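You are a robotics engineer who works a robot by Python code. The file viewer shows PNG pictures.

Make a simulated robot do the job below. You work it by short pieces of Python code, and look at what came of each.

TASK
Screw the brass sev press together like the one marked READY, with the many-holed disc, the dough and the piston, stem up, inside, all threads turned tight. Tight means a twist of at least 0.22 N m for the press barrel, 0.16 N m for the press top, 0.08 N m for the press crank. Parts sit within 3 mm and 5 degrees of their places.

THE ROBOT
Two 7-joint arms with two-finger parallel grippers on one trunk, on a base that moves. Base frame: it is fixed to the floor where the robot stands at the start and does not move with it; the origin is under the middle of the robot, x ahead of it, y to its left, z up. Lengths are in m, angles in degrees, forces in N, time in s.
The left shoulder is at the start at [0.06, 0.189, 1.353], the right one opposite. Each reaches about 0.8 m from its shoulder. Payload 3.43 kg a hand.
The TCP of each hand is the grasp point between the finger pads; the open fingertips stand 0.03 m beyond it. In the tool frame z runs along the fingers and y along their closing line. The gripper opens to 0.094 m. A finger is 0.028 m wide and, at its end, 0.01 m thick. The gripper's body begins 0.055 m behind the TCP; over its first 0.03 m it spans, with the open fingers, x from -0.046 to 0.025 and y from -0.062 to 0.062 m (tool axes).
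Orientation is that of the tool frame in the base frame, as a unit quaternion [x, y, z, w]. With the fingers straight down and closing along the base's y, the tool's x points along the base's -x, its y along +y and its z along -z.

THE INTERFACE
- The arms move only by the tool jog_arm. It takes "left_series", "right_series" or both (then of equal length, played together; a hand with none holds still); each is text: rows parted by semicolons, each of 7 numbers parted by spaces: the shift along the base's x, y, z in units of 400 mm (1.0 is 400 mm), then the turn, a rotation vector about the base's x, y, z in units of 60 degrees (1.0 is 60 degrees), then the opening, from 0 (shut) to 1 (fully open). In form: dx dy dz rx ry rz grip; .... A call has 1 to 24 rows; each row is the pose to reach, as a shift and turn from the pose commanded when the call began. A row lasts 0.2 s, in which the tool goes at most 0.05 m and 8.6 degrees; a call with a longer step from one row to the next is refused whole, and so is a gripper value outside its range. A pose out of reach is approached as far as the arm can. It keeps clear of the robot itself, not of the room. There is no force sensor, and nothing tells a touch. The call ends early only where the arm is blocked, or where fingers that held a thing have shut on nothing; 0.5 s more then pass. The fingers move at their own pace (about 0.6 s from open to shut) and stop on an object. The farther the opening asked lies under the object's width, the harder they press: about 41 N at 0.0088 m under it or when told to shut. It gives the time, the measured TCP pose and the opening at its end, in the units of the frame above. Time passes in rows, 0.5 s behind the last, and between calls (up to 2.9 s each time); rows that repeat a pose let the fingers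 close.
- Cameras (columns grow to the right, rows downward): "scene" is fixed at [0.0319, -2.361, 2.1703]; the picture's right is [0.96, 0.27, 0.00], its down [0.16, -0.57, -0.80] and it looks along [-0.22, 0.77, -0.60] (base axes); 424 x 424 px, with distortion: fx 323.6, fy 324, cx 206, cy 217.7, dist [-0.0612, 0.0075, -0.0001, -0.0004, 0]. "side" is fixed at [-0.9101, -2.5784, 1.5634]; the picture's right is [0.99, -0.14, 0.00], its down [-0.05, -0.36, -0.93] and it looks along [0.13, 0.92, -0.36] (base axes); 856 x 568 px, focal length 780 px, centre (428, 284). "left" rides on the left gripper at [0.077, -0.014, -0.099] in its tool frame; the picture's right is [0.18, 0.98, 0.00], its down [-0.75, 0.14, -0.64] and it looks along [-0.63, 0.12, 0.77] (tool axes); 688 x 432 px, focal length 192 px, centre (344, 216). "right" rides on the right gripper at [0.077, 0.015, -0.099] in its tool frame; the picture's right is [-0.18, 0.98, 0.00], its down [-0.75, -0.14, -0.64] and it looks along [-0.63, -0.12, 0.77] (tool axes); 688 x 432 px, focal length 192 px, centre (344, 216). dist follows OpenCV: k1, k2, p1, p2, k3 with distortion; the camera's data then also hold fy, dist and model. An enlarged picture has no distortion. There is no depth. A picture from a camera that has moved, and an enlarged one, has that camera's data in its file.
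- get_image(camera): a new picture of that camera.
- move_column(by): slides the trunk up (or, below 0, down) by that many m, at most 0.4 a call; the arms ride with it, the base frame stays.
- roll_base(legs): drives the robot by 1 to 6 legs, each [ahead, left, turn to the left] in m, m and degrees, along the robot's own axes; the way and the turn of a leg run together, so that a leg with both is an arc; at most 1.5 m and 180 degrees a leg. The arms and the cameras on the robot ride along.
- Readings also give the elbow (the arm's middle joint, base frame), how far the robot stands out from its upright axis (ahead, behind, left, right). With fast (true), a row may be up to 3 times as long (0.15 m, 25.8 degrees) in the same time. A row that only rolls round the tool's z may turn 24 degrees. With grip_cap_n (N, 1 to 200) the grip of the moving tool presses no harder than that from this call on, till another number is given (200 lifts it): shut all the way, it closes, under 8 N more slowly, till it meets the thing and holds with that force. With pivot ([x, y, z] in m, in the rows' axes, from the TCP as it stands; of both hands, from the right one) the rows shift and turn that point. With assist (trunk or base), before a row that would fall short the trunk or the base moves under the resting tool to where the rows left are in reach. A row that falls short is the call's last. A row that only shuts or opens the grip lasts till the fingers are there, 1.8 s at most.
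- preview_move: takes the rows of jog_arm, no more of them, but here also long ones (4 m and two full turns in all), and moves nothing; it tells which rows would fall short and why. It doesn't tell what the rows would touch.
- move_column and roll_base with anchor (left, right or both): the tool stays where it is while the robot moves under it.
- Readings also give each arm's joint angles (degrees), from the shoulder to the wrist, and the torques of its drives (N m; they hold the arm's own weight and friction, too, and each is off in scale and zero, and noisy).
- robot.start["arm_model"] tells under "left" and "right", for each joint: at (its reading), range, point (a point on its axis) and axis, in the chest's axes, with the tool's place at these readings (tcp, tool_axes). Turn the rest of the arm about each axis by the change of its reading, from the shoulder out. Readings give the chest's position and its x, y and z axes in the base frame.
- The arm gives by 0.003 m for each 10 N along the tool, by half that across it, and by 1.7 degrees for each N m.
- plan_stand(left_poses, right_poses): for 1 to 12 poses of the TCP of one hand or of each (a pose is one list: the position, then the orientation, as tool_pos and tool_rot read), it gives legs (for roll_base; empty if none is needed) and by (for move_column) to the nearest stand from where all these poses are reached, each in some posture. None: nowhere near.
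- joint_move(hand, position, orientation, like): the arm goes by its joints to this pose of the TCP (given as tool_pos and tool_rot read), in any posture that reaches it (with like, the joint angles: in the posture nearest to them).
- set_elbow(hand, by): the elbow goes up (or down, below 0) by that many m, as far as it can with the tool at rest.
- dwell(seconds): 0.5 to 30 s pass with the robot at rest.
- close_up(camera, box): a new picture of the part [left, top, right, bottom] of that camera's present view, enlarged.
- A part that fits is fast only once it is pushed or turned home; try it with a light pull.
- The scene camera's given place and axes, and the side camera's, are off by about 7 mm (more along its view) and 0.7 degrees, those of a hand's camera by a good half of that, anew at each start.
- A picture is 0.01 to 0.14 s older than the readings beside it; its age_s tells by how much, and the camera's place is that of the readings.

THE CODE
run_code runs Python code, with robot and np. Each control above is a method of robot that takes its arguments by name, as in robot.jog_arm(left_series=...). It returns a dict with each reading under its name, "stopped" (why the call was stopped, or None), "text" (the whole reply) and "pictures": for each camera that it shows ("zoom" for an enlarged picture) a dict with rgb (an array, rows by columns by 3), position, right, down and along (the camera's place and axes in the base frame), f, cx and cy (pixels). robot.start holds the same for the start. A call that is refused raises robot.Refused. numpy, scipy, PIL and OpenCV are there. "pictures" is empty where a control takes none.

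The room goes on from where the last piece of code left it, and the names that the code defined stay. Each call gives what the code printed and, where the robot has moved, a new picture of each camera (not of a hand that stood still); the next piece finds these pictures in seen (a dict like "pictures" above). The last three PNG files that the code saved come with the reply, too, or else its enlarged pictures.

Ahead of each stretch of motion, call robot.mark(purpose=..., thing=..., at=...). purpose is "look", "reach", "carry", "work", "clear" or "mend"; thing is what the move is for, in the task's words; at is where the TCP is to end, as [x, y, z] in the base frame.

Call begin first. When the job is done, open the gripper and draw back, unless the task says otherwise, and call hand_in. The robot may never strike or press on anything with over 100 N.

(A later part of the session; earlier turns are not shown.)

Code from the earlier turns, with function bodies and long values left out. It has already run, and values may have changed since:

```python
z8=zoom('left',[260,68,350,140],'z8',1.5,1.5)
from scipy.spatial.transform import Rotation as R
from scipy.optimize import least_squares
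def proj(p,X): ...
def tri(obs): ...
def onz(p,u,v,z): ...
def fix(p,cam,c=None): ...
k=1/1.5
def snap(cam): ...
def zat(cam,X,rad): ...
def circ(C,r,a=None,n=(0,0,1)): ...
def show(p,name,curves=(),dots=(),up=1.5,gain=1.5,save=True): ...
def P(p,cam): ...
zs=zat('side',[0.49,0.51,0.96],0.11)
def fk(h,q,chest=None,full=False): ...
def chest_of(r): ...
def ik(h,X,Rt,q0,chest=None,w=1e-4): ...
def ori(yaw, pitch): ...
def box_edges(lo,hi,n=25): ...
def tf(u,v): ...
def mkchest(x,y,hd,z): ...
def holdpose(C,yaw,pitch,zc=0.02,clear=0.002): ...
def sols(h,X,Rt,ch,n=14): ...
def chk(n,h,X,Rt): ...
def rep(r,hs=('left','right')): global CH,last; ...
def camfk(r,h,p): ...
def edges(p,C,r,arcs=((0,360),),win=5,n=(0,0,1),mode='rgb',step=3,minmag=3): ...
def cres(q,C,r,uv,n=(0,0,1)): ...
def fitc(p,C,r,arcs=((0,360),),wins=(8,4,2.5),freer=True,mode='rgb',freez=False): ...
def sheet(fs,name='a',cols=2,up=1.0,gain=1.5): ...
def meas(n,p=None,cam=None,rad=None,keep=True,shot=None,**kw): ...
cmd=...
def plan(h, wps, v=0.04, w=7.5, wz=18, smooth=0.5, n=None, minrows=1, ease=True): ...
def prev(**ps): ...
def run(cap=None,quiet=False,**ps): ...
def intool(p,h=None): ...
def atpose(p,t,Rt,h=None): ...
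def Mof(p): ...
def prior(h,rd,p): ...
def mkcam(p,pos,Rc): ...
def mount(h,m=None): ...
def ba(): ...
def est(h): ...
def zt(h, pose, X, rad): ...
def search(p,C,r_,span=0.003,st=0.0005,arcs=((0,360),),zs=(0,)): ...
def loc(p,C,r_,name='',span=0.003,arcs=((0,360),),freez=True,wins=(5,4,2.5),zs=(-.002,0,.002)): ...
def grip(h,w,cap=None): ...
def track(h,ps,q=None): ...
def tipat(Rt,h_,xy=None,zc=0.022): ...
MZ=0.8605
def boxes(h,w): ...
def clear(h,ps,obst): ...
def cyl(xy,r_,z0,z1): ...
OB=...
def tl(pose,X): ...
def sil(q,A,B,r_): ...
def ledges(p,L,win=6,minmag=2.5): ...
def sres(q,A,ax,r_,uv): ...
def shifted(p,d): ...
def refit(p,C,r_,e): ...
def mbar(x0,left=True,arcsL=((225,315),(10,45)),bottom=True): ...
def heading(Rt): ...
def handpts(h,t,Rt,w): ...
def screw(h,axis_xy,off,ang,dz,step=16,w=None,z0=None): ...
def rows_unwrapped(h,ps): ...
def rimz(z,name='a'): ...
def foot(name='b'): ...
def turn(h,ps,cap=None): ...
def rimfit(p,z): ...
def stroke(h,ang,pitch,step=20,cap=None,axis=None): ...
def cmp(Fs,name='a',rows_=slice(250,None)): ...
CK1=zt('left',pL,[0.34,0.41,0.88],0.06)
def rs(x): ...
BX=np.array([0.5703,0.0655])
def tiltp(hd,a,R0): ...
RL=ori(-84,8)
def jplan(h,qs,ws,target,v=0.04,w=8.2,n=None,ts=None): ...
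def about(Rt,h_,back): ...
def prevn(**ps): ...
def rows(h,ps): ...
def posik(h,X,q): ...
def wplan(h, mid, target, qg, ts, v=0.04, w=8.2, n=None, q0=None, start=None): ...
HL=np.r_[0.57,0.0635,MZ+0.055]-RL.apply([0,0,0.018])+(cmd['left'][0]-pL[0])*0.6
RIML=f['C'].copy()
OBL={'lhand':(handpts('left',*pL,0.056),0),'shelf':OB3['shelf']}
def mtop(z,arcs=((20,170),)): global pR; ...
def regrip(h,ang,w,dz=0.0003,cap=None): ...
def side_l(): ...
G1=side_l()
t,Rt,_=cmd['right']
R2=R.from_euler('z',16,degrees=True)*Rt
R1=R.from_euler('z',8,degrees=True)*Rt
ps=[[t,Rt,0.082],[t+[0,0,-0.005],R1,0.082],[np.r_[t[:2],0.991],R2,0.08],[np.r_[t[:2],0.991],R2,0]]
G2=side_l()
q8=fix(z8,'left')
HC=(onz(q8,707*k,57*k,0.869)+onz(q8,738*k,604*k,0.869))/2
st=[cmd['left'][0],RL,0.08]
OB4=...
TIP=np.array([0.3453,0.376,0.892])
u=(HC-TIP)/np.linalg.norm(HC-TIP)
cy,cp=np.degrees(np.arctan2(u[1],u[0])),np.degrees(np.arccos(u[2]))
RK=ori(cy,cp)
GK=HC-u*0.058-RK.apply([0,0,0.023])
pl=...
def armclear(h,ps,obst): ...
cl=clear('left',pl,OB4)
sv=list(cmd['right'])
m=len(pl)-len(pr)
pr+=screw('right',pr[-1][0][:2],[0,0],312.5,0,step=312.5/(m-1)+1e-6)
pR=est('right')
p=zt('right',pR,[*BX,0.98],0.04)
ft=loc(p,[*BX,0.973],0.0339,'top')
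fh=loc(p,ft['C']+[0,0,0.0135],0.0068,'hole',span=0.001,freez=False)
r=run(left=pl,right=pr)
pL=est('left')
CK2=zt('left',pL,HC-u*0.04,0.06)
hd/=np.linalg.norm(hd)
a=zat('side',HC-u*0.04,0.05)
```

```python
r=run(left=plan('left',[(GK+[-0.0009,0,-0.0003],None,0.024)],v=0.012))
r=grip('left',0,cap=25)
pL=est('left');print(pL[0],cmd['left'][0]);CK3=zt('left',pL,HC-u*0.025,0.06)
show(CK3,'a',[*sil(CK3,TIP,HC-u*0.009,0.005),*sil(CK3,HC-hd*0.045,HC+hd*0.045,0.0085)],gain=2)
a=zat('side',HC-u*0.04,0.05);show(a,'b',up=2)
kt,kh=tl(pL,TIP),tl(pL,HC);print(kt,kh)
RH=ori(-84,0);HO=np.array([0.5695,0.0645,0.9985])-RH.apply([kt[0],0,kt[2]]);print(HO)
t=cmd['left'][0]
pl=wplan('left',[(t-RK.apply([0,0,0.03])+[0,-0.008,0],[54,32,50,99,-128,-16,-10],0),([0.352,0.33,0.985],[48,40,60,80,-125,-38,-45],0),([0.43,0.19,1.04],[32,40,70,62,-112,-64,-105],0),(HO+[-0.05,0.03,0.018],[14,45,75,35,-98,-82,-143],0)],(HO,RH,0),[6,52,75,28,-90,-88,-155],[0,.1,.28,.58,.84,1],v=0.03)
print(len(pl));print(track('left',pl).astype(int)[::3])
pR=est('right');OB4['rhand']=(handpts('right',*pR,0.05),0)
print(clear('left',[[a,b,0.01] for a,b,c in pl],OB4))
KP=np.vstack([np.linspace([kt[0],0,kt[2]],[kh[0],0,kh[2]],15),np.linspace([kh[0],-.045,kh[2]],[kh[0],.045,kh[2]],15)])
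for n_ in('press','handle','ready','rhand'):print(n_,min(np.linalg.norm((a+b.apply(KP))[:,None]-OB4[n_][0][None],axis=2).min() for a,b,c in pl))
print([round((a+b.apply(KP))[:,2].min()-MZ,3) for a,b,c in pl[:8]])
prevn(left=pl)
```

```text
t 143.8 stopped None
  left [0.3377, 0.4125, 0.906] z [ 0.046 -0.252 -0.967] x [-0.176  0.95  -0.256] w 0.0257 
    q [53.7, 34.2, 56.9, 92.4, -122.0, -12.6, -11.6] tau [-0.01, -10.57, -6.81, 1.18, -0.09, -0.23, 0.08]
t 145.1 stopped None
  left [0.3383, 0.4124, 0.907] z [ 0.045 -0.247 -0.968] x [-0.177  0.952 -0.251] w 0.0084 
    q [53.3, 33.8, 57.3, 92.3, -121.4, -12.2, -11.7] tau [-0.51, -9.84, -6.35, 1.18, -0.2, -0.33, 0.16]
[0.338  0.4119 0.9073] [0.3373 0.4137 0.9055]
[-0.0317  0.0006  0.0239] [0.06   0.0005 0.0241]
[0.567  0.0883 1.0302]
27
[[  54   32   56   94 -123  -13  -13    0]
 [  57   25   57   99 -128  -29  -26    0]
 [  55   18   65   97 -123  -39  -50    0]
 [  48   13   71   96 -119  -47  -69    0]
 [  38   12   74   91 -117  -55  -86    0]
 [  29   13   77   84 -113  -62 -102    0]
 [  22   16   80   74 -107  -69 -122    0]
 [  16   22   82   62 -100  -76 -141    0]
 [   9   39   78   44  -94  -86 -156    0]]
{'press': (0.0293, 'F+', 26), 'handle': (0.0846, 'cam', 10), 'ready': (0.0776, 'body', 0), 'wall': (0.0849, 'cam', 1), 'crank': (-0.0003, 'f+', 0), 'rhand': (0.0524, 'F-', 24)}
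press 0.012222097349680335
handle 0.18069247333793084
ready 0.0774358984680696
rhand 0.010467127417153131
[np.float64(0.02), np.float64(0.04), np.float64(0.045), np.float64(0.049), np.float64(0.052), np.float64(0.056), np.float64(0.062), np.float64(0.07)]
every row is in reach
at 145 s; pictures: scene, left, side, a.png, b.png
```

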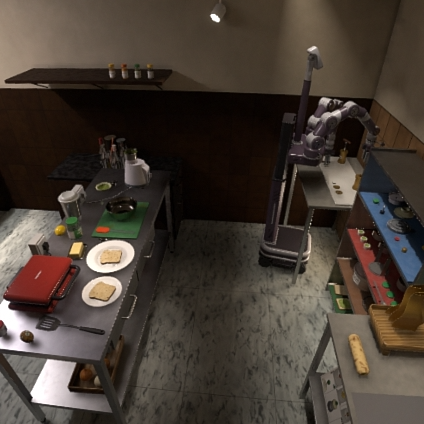

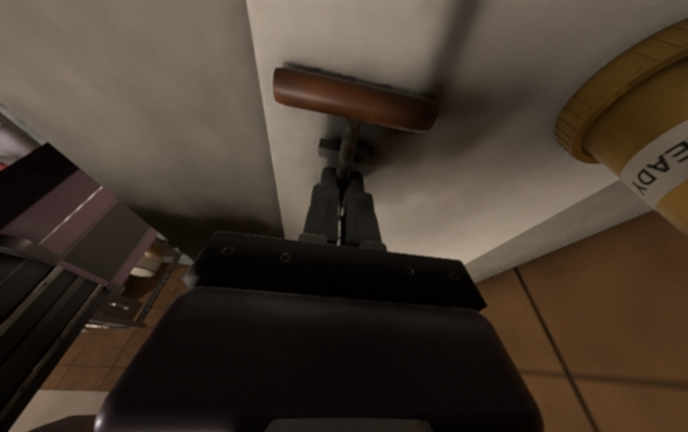

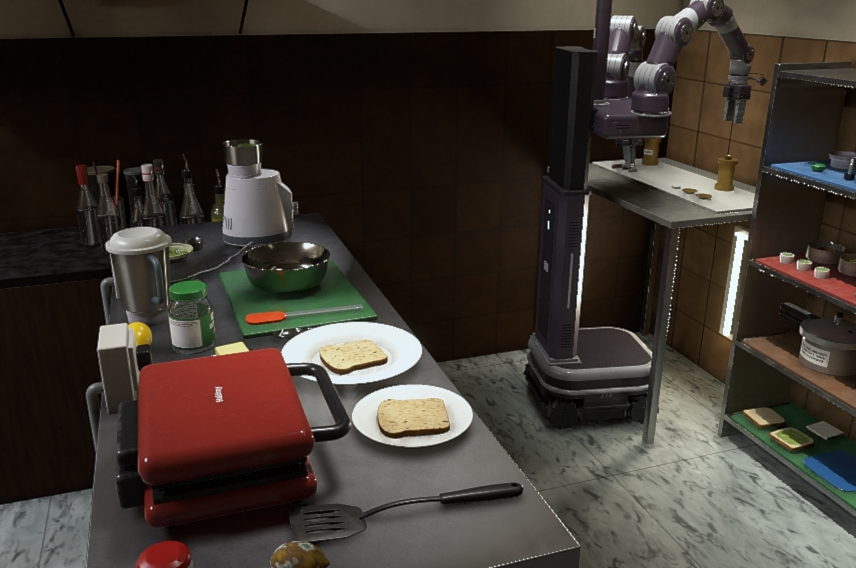

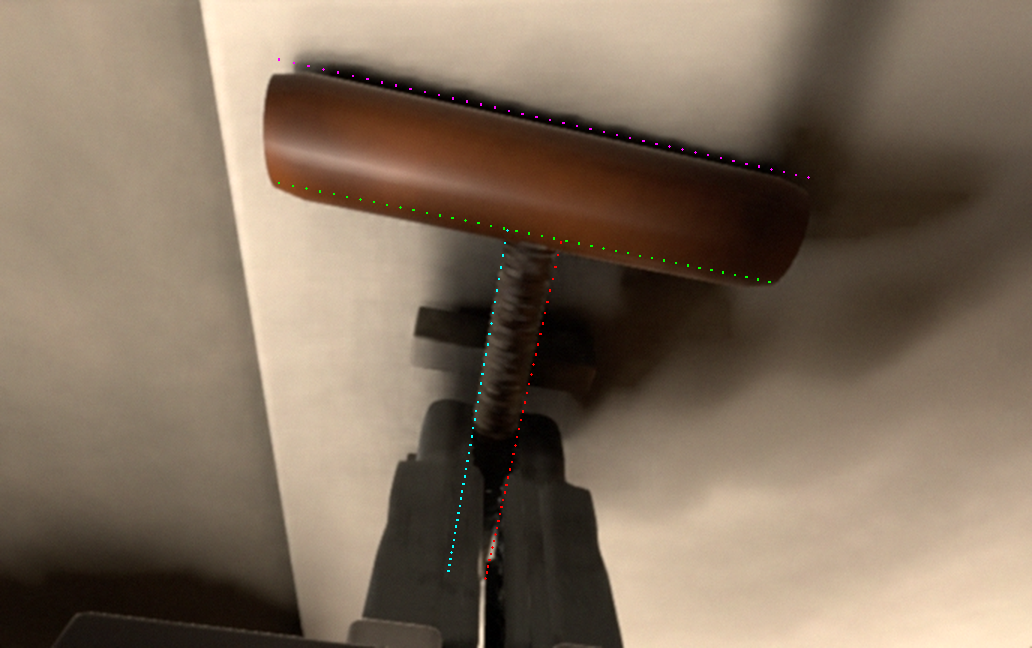

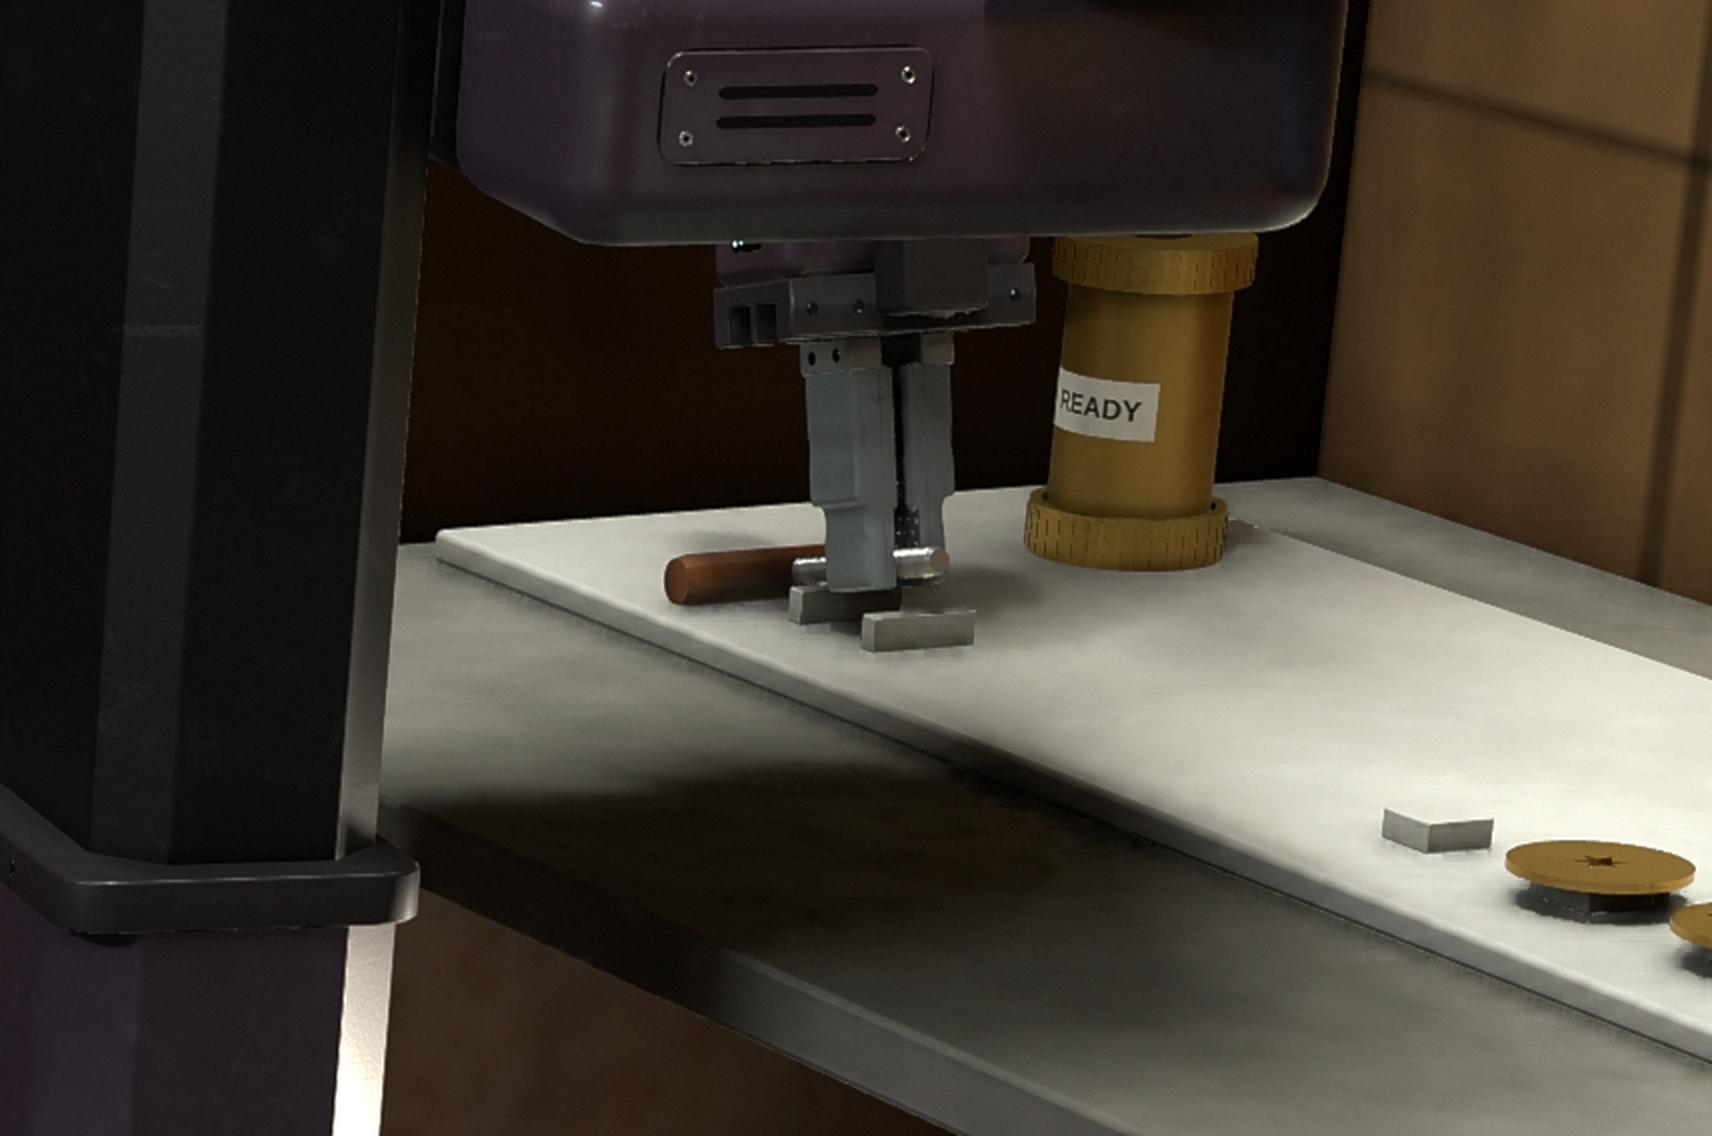

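```python
HO=HO-[0,0,0.001]
pl=wplan('left',[(t-RK.apply([0,0,0.03])+[0,-0.008,0],[54,32,50,99,-128,-16,-10],0),([0.352,0.33,0.985],[48,40,60,80,-125,-38,-45],0),([0.42,0.185,1.03],[32,40,70,62,-112,-64,-105],0),(HO+[-0.07,0.01,0.002],[12,45,75,35,-97,-84,-151],0)],(HO,RH,0),[6,52,75,28,-90,-88,-155],[0,.1,.28,.56,.82,1],v=0.03)
cl=clear('left',[[a,b,0.01] for a,b,c in pl],OB4);print(len(pl),cl)
dk={n_:min(np.linalg.norm((a+b.apply(KP))[:,None]-OB4[n_][0][None],axis=2).min() for a,b,c in pl) for n_ in('press','handle','ready','rhand')};print(dk)
assert dk['rhand']>0.019 and dk['press']>0.009 and 'every row' in prevn(left=pl)['text']
robot.mark(purpose='carry',thing='press crank',at=[float(x) for x in HO])
r=run(left=pl)
pL=est('left');pR=est('right');Tp,Hc=pL[0]+pL[1].apply([kt[0],0,kt[2]]),pL[0]+pL[1].apply([kh[0]-.001,0,kh[2]]);hd=pL[1].apply([0,1,0]);print(Tp,Hc,pR[0])
def ck(q,Tp,Hc,hd):
    q=fix(q,q['cam']);u=(Hc-Tp)/np.linalg.norm(Hc-Tp);return [*sil(q,Tp,Hc-u*0.009,0.005),*sil(q,Hc-hd*0.045,Hc+hd*0.045,0.0085),circ(Tp,0.005,n=u)]
p1=zt('right',pR,Hc-[0,0,0.02],0.06);show(p1,'a',ck(p1,Tp,Hc,hd),gain=2)
p2=zt('left',pL,Hc-[0,0,0.02],0.06);show(p2,'b',ck(p2,Tp,Hc,hd),gain=2)
p3=zat('side',Hc-[0,0,0.04],0.06);show(p3,'c',ck(p3,Tp,Hc,hd),up=2,gain=2)
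```

```text
28 {'press': (0.0283, 'F-', 27), 'handle': (0.0876, 'cam', 9), 'ready': (0.0776, 'body', 0), 'wall': (0.085, 'cam', 1), 'crank': (-0.0002, 'f+', 0), 'rhand': (0.064, 'F-', 25)}
{'press': np.float64(0.011161205336001146), 'handle': np.float64(0.1801608832106315), 'ready': np.float64(0.077424356992127), 'rhand': np.float64(0.029844172537028427)}
every row is in reach
t 151.9 stopped None
  left [0.5702, 0.0868, 1.0288] z [ 0.109 -0.994  0.003] x [0.001 0.003 1.   ] w 0.0084 
    q [6.4, 52.6, 70.0, 34.5, -90.1, -90.2, -157.3] tau [-0.25, -13.49, -7.21, -1.06, 0.45, -1.21, 0.04]
[0.5721 0.0639 0.9981] [0.5721 0.064  1.0888] [0.5666 0.0636 1.1397]
at 152 s; pictures: scene, left, side, a.png, b.png, c.png
```

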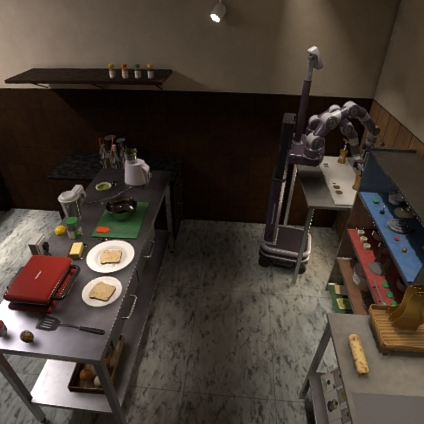

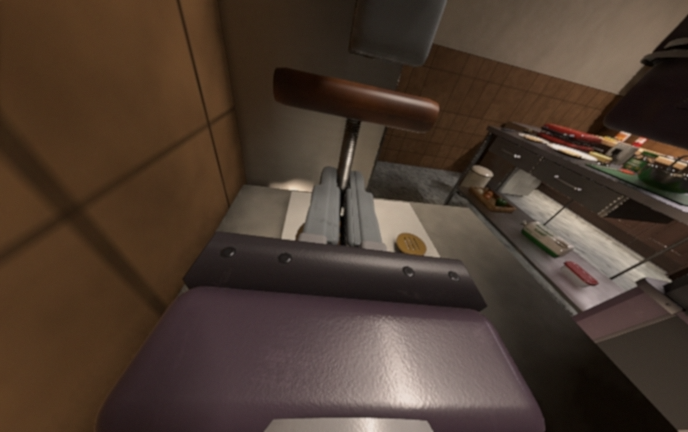

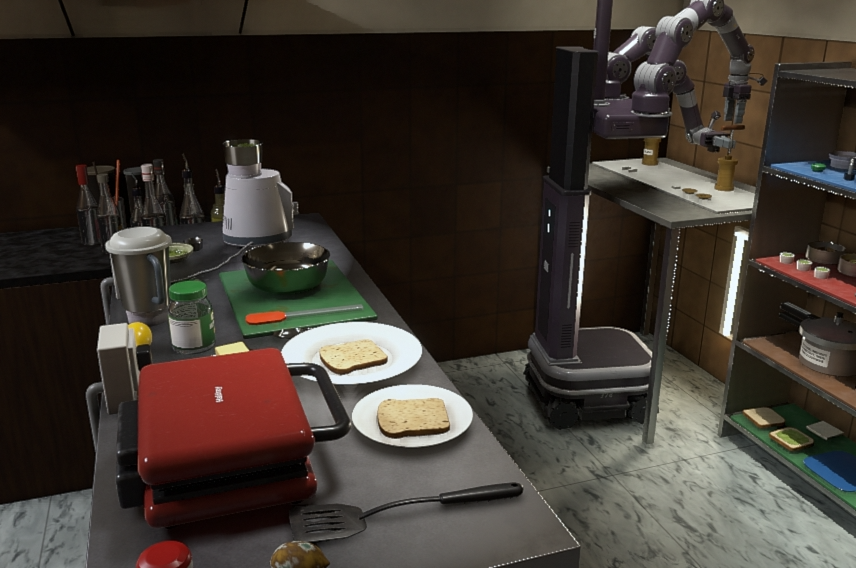

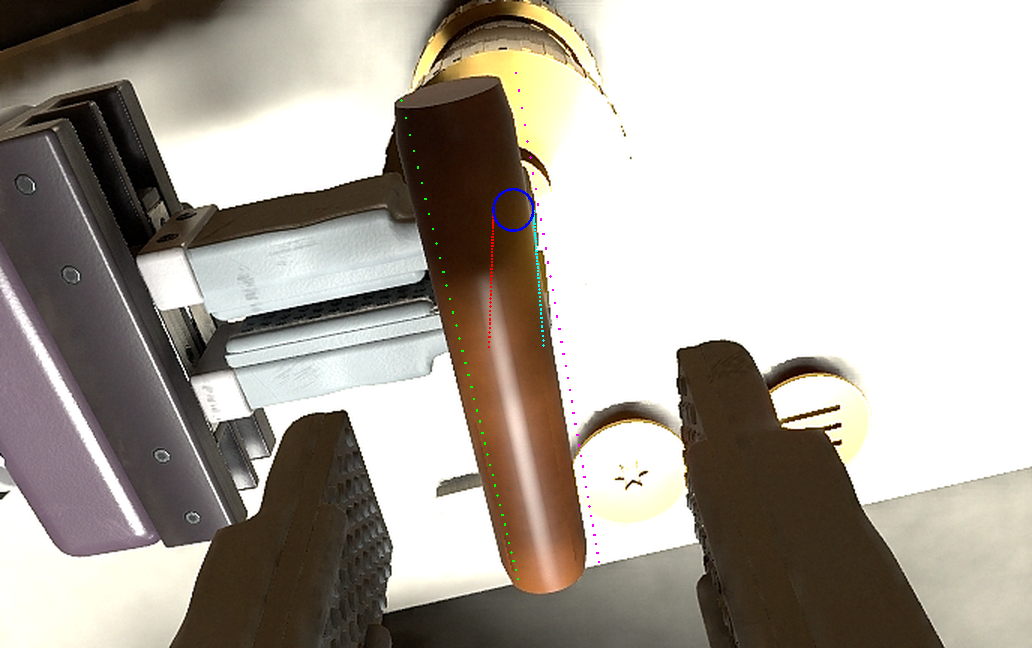

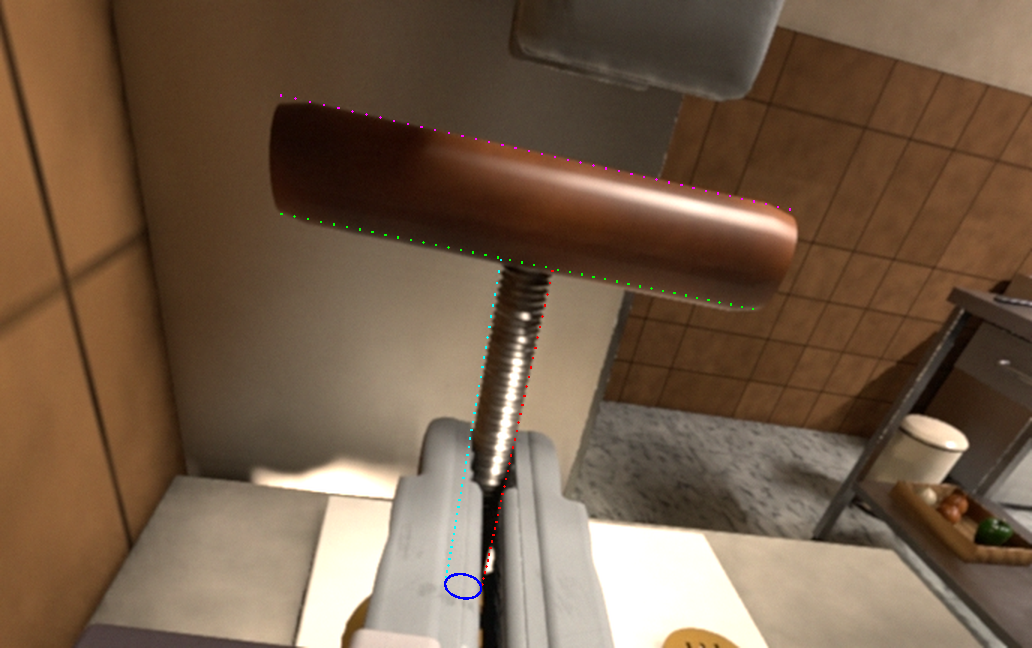

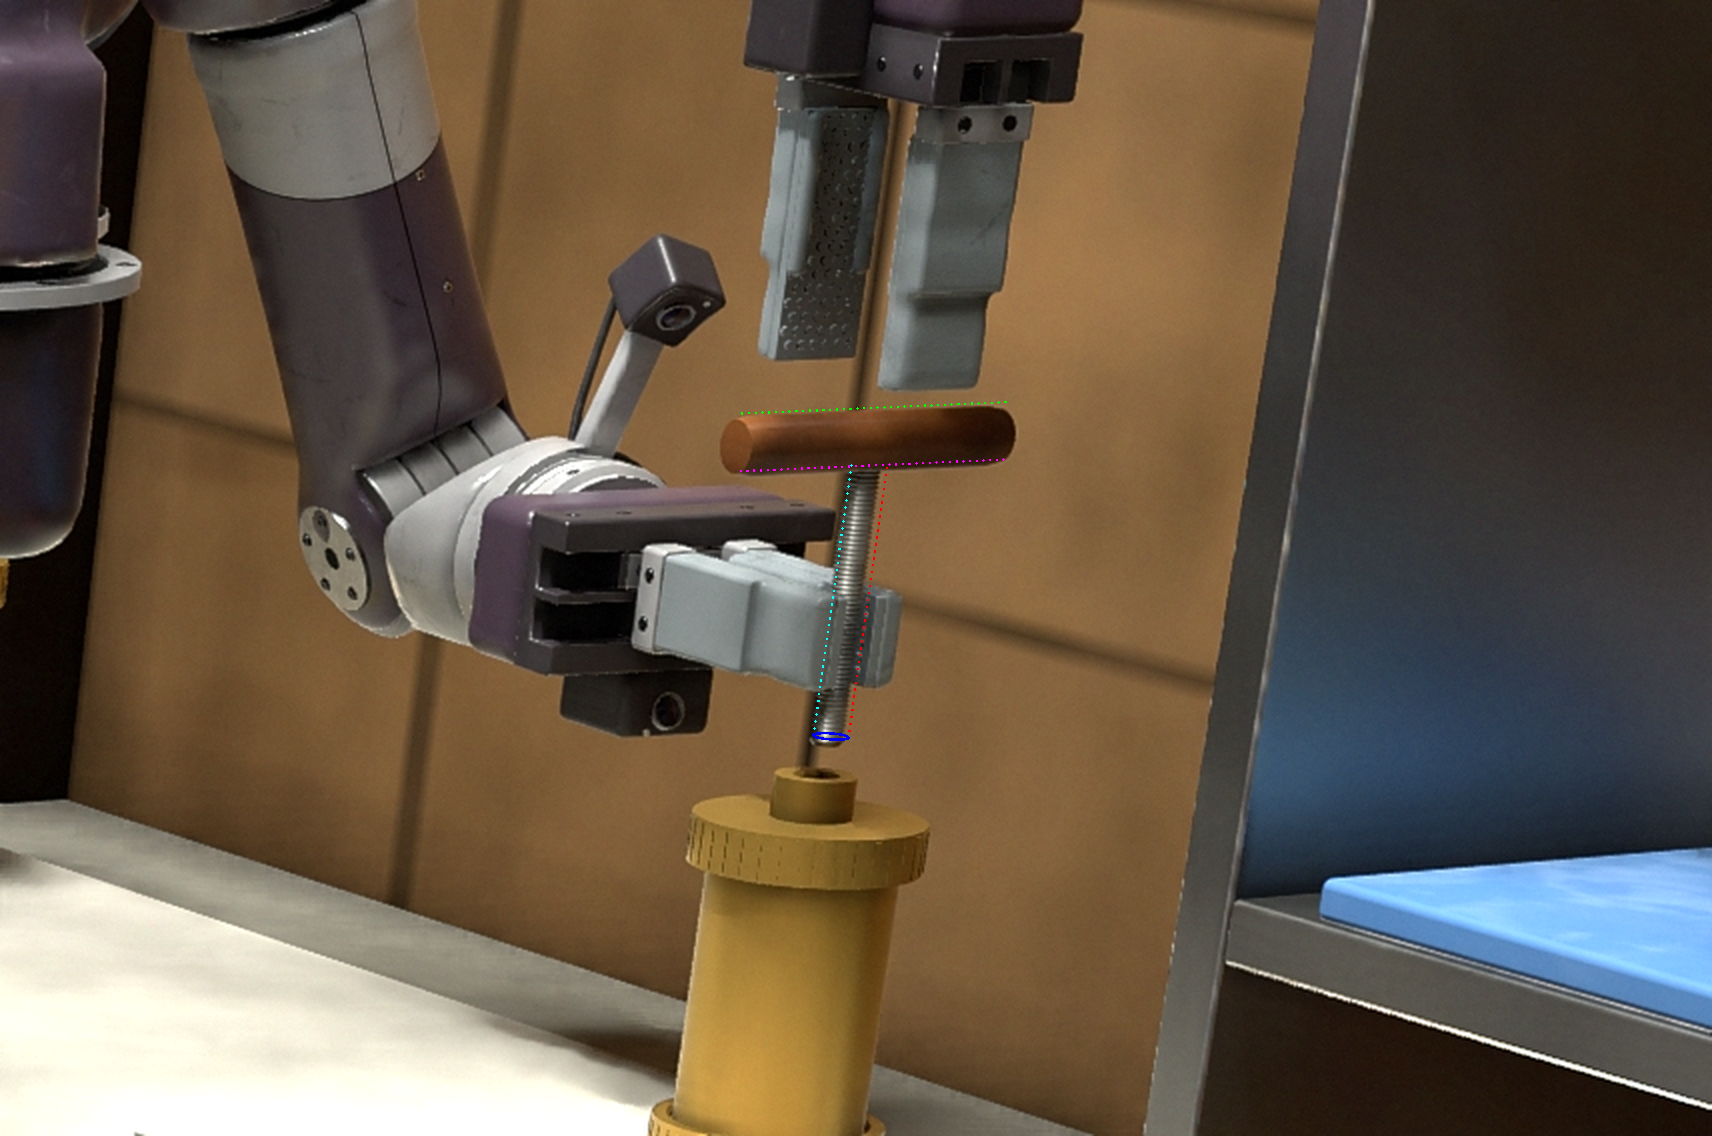

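```python
robot.mark(purpose='reach',thing='press crank',at=[0.572,0.065,1.107])
r=run(right=plan('right',[([0.5718,0.0653,1.107],None,0.032)],v=0.013))
def mhandle(Hc):
    global pR
    pR=est('right');p1=zt('right',pR,Hc+pR[1].apply([0.008,0,0]),0.052);ex=pR[1].apply([1,0,0]);x=np.r_[Hc,0]
    for win in(10,4):
        ax=R.from_euler('z',x[3]).apply(ex);E=np.vstack([ledges(p1,L,win,1.5) for L in sil(p1,x[:3]-ax*0.035,x[:3]+ax*0.036,0.0083)])
        ey=pR[1].apply([0,1,0]);s=least_squares(lambda y:sres(p1,x[:3]+ey*y[0],R.from_euler('z',y[1]).apply(ex),y[2],E),[0,x[3],0.0083],loss='cauchy',x_scale=1e-3);x=np.r_[x[:3]+ey*s.x[0],s.x[1]]
    ax=R.from_euler('z',x[3]).apply(ex);print('handle in tool',tl(pR,x[:3]),np.degrees(x[3]),s.x[2],pR[0],cmd['right'][0])
    show(p1,'a',[*sil(p1,x[:3]-ax*0.045,x[:3]+ax*0.045,s.x[2]),circ(x[:3]+ax*0.045,0.0072,n=ax),circ(x[:3]-ax*0.045,0.0072,n=ax)],E,gain=2);return x
x=mhandle(np.array([0.5715,0.0655,1.088]))
snap('left');p2=zt('left',pL,Hc,0.04);show(p2,'b',[np.linspace(Hc-[0,0,.04],Hc+[0,0,0.04],60),Hc+[0,0,0.019]+pR[1].apply(box_edges([-.0137,-.016,0],[.0137,.016,.03]))],gain=2)
```

```text
t 153.5 stopped None
  right [0.5719, 0.0632, 1.1077] z [ 0.004  0.    -1.   ] x [0.994 0.106 0.004] w 0.0316 
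    q [-25.8, 29.4, 26.7, 79.6, -0.3, 44.1, -160.1] tau [1.12, -15.6, -8.57, -4.03, 0.18, -0.01, 0.03]
handle in tool [-0.0001 -0.002   0.019 ] 0.08585120909795817 0.008847897964725336 [0.5717 0.0644 1.107 ] [0.5718 0.0653 1.107 ]
at 154 s; pictures: scene, right, left, side, a.png, b.png
```

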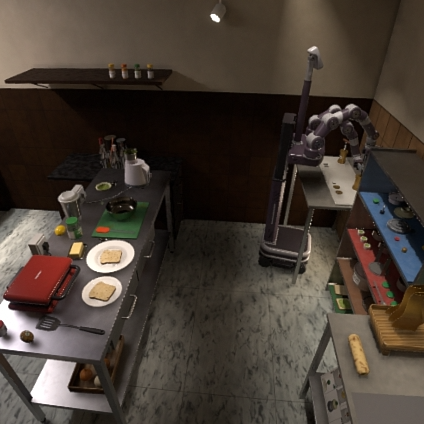

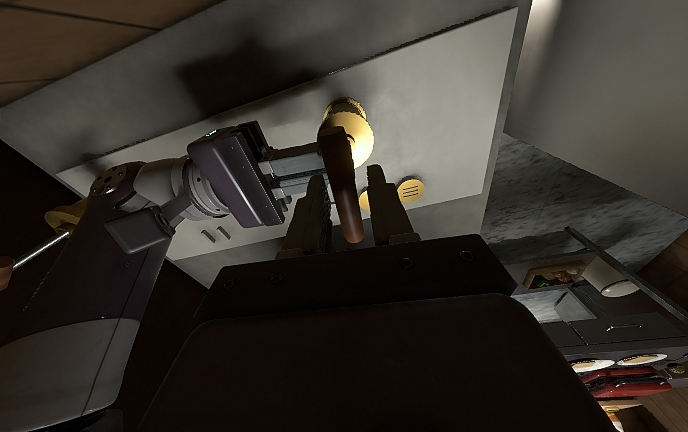

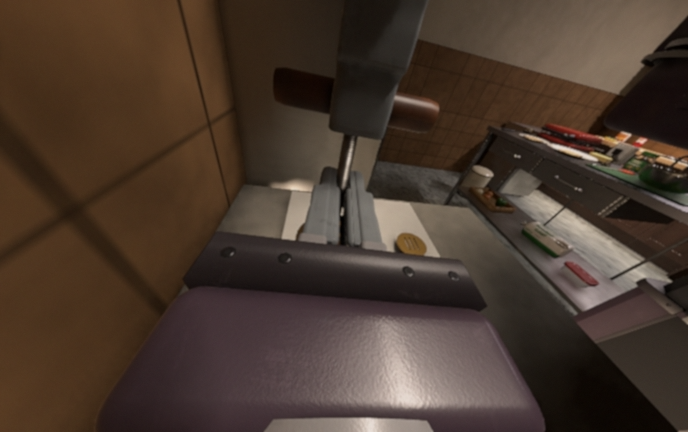

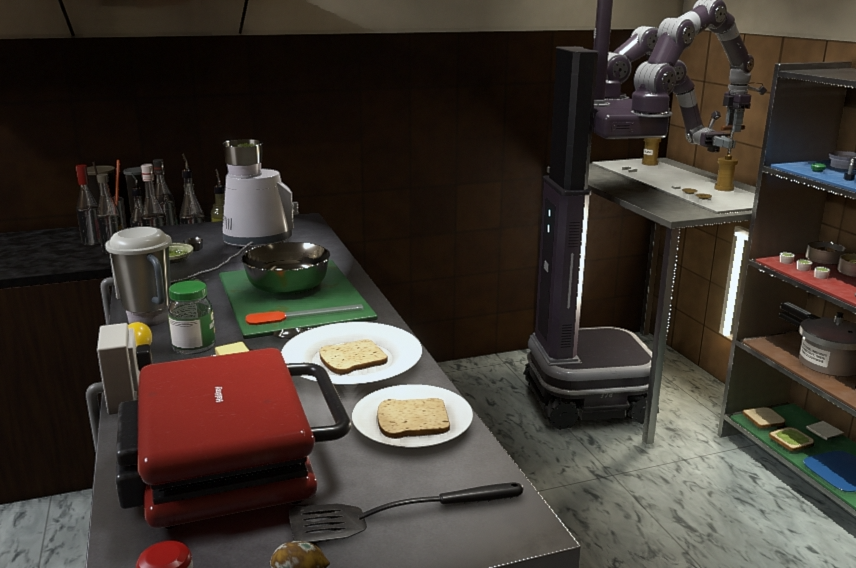

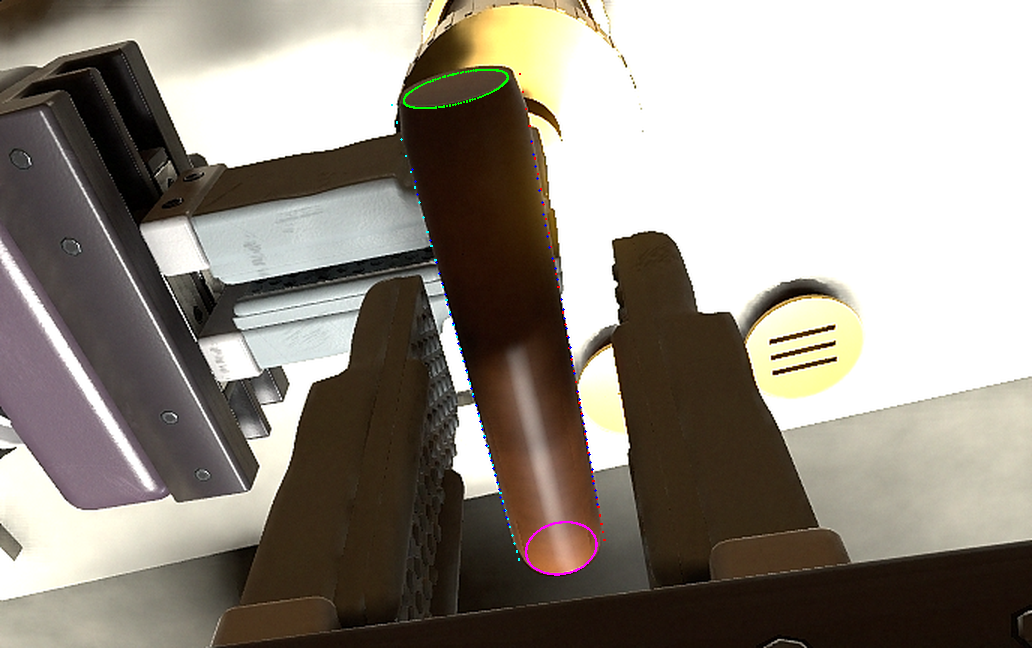

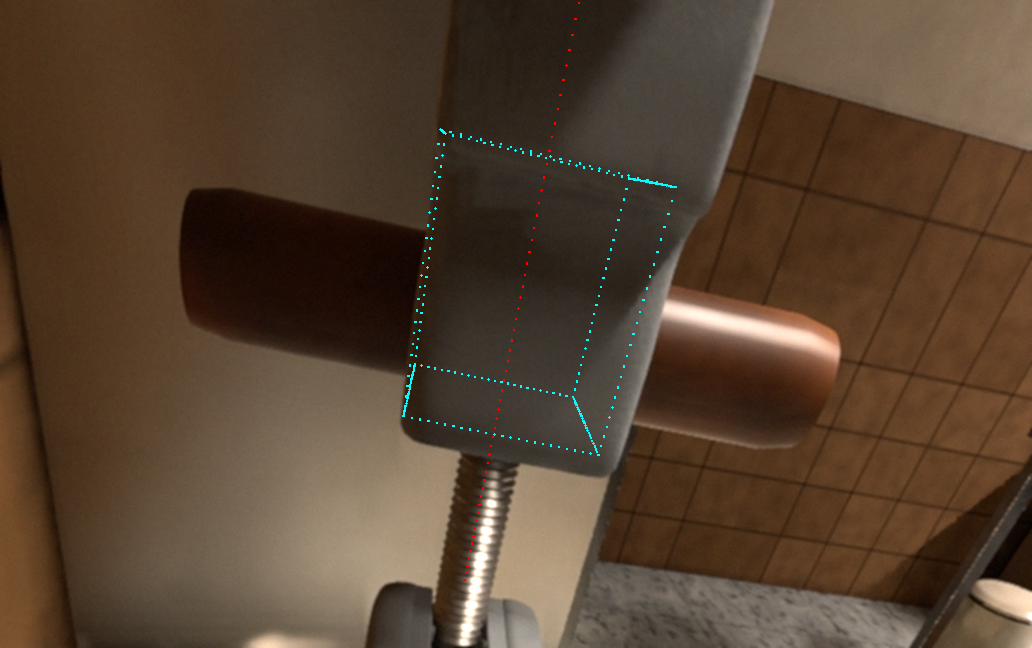

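```python
t,Rt,_=cmd['right'];t=t+[-0.0001,0.0014,0]
r=run(cap=30,right=[[t,Rt,0.025],[t,Rt,0]])
assert 0.014<r['right_width']<0.02
robot.mark(purpose='reach',thing='press barrel, to steady it',at=[float(v) for v in HL])
sv=cmd['left'][2];cmd['left'][2]=0.09;first=list(cmd['left'])
pl=plan('left',[(HL+[-0.0005,0.002,0.008],RL,0.088),(HL,RL,0.07)],v=0.028,smooth=0.2);cmd['left'][2]=sv
print(clear('left',pl,{'press':OB4['press']}))
r=run(left=[first]+pl)
pL=est('left');p2=zt('left',pL,RIML+[0,0,0.005],0.04);f=loc(p2,RIML+[0,0,0.0053],0.0339,'top');e2=tl(pL,f['C']-[0,0,0.057]);print(e2);assert abs(e2[1])<0.003
a=cmd['left'][0]+pL[1].apply([0,e2[1],0])
r=run(cap=30,left=[[a,RL,0.063],[a,RL,0]])
pL0=pL=est('left');p2=zt('left',pL,RIML+[0,0,0.005],0.04);f=loc(p2,RIML+[0,0,0.0053],0.0339,'top');HOLE=f['C']+[0,0,0.0135]
p2=zt('left',pL,HOLE+[0,0,0.012],0.03);show(p2,'a',[circ(HOLE,0.012),circ(HOLE,0.0068),*sil(p2,HOLE+[0,0,0.01],HOLE+[0,0,0.05],0.005)],gain=2)
p3=zat('side',HOLE+[0,0,0.03],0.06);show(p3,'c',[circ(HOLE,0.012)],up=2,gain=2)
```

```text
t 154.4 stopped None
  right [0.5729, 0.0652, 1.1076] z [ 0.002 -0.002 -1.   ] x [0.994 0.106 0.002] w 0.0169 
    q [-26.0, 29.5, 26.5, 79.3, -0.3, 44.5, -159.8] tau [0.56, -16.32, -8.54, -3.81, 0.12, 0.04, 0.1]
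{'press': (0.0051, 'F-', 5)}
t 156.9 stopped None
  left [0.5706, 0.0809, 0.9185] z [ 0.1   -0.985 -0.139] x [ 0.018 -0.138  0.99 ] w 0.0712 
    q [5.0, 76.5, 57.7, 23.1, -92.3, -82.2, -157.1] tau [-0.29, -13.72, -6.09, -0.88, 0.34, -1.09, 0.14]
top [0.5698 0.0638 0.974 ] 0.0339 (93, 94) 0.16
[-0.0001  0.0025  0.0166]
t 158.3 stopped None
  left [0.569, 0.0811, 0.9189] z [ 0.105 -0.985 -0.14 ] x [ 0.017 -0.139  0.99 ] w 0.0558 
    q [4.9, 75.8, 58.7, 23.5, -92.0, -82.1, -157.7] tau [-1.5, -12.77, -5.16, -0.64, -0.11, -1.38, 0.12]
top [0.5697 0.0642 0.9737] 0.0339 (97, 97) 0.22
at 158 s; pictures: scene, right, left, side, a.png, c.png
```

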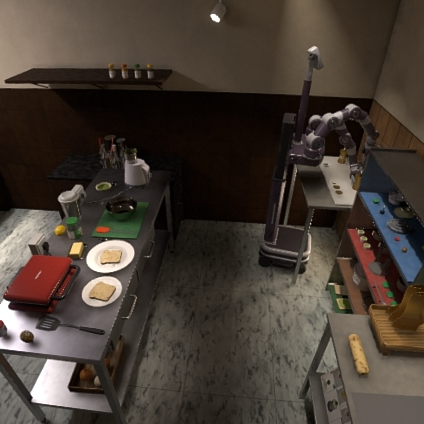

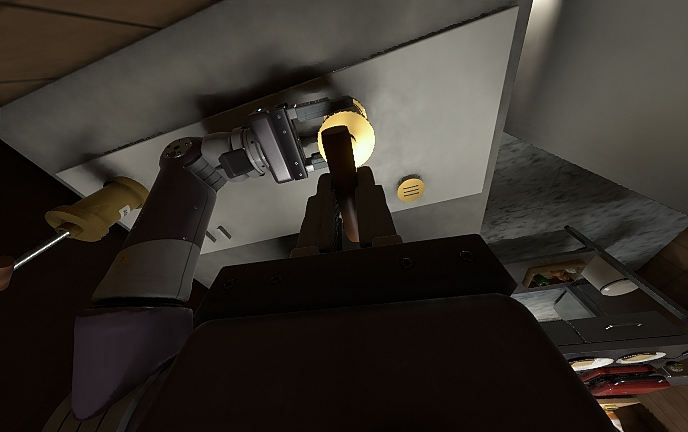

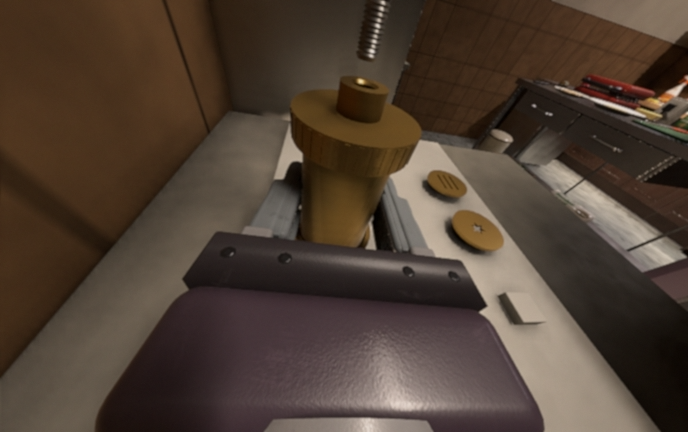

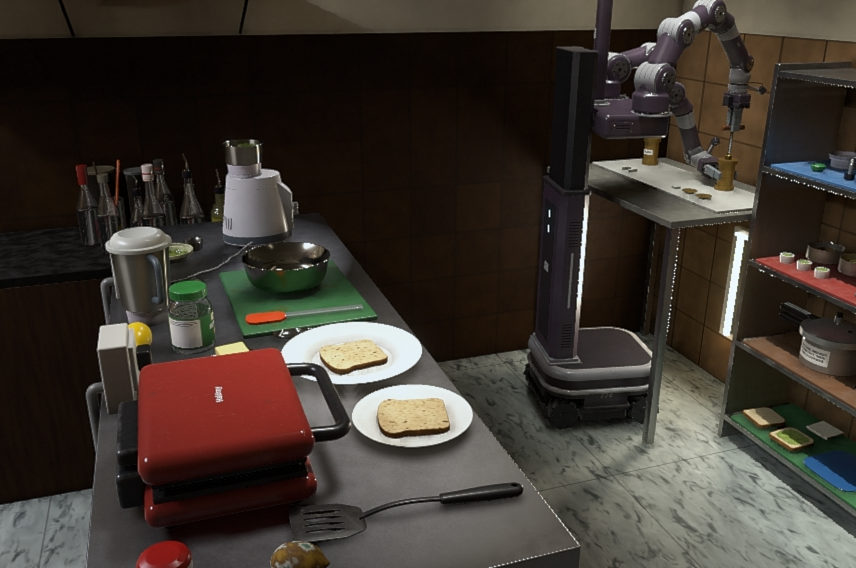

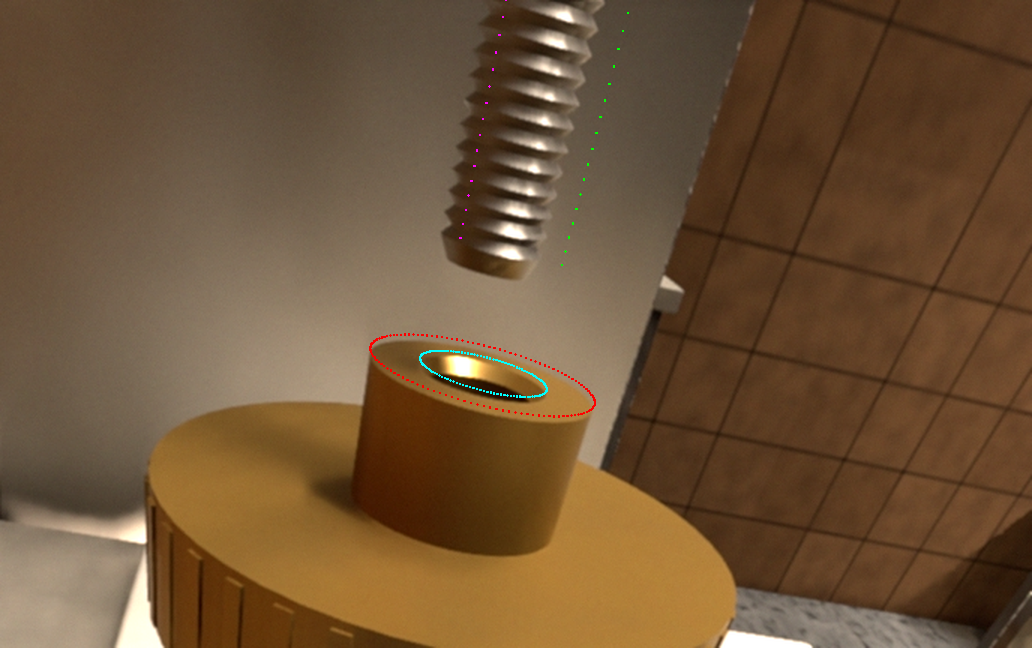

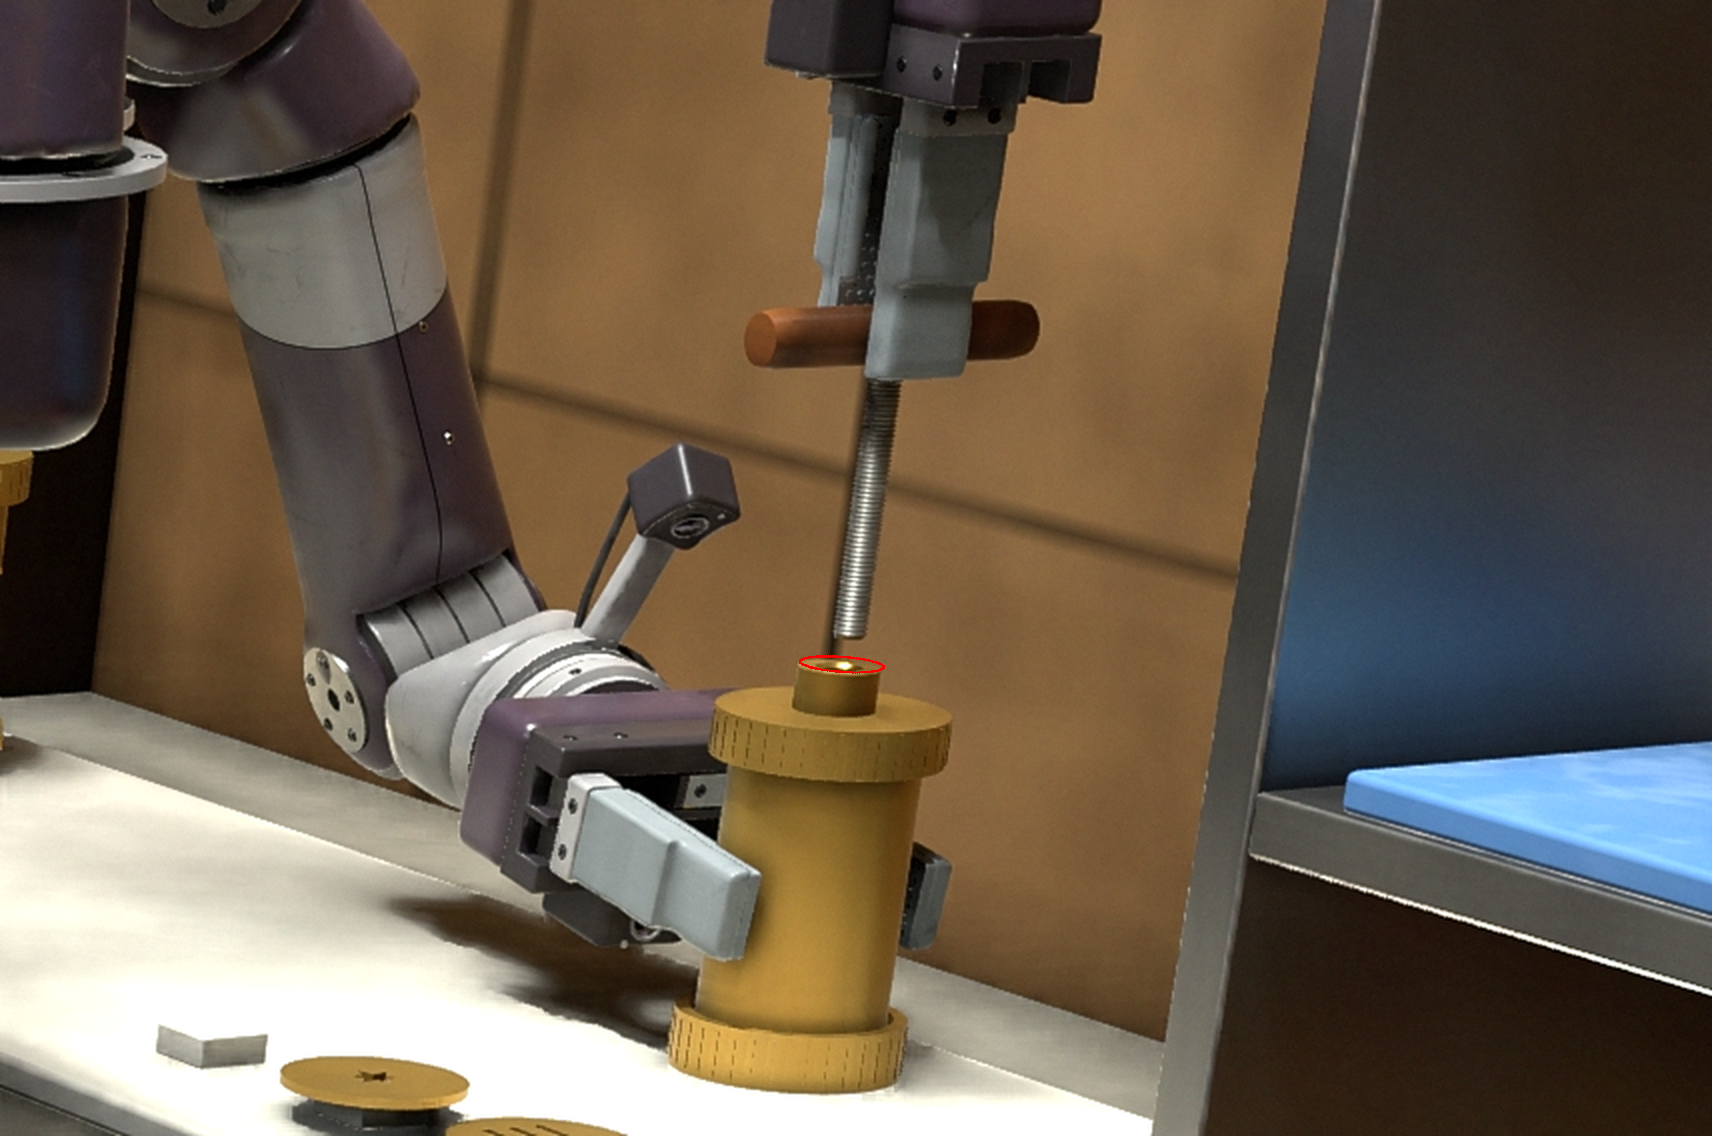

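```python
robot.mark(purpose='carry',thing='press crank',at=[0.570,0.066,1.092])
HOLE=loc(p2,HOLE-[0,0,0.0005],0.012,'boss',span=0.001,zs=(-.0005,0,.0005))['C']
t=cmd['right'][0]
r=run(right=plan('right',[(t+[-0.0014,-0.0002,-0.0088],None,None)],v=0.004))
def tipview(z=0.001):
    snap('left');p2=zt('left',pL0,HOLE+[0,0,0.01],0.025);show(p2,'a',[circ(HOLE,0.0068),*sil(p2,HOLE+[0,0,z],HOLE+[0,0,0.05],0.005)],gain=2)
    p3=zat('side',HOLE+[0,0,0.03],0.05);im=show(p3,'c',[],up=4,gain=2,save=False);c=proj(fix(p3,'side'),HOLE)*4;im.crop((int(c[0]-500),int(c[1]-760),int(c[0]+500),int(c[1]+300))).save('c.png');return p2,p3
p2,p3=tipview()
```

```text
boss [0.5697 0.0637 0.9865] 0.012 (114, 116) 0.13
t 159.5 stopped None
  right [0.57, 0.0668, 1.099] z [ 0.002 -0.002 -1.   ] x [0.994 0.106 0.002] w 0.0169 
    q [-26.2, 30.0, 27.1, 79.6, -0.3, 43.1, -159.6] tau [1.15, -16.59, -8.63, -4.0, 0.18, -0.05, 0.05]
at 160 s; pictures: scene, right, side, a.png, c.png
```

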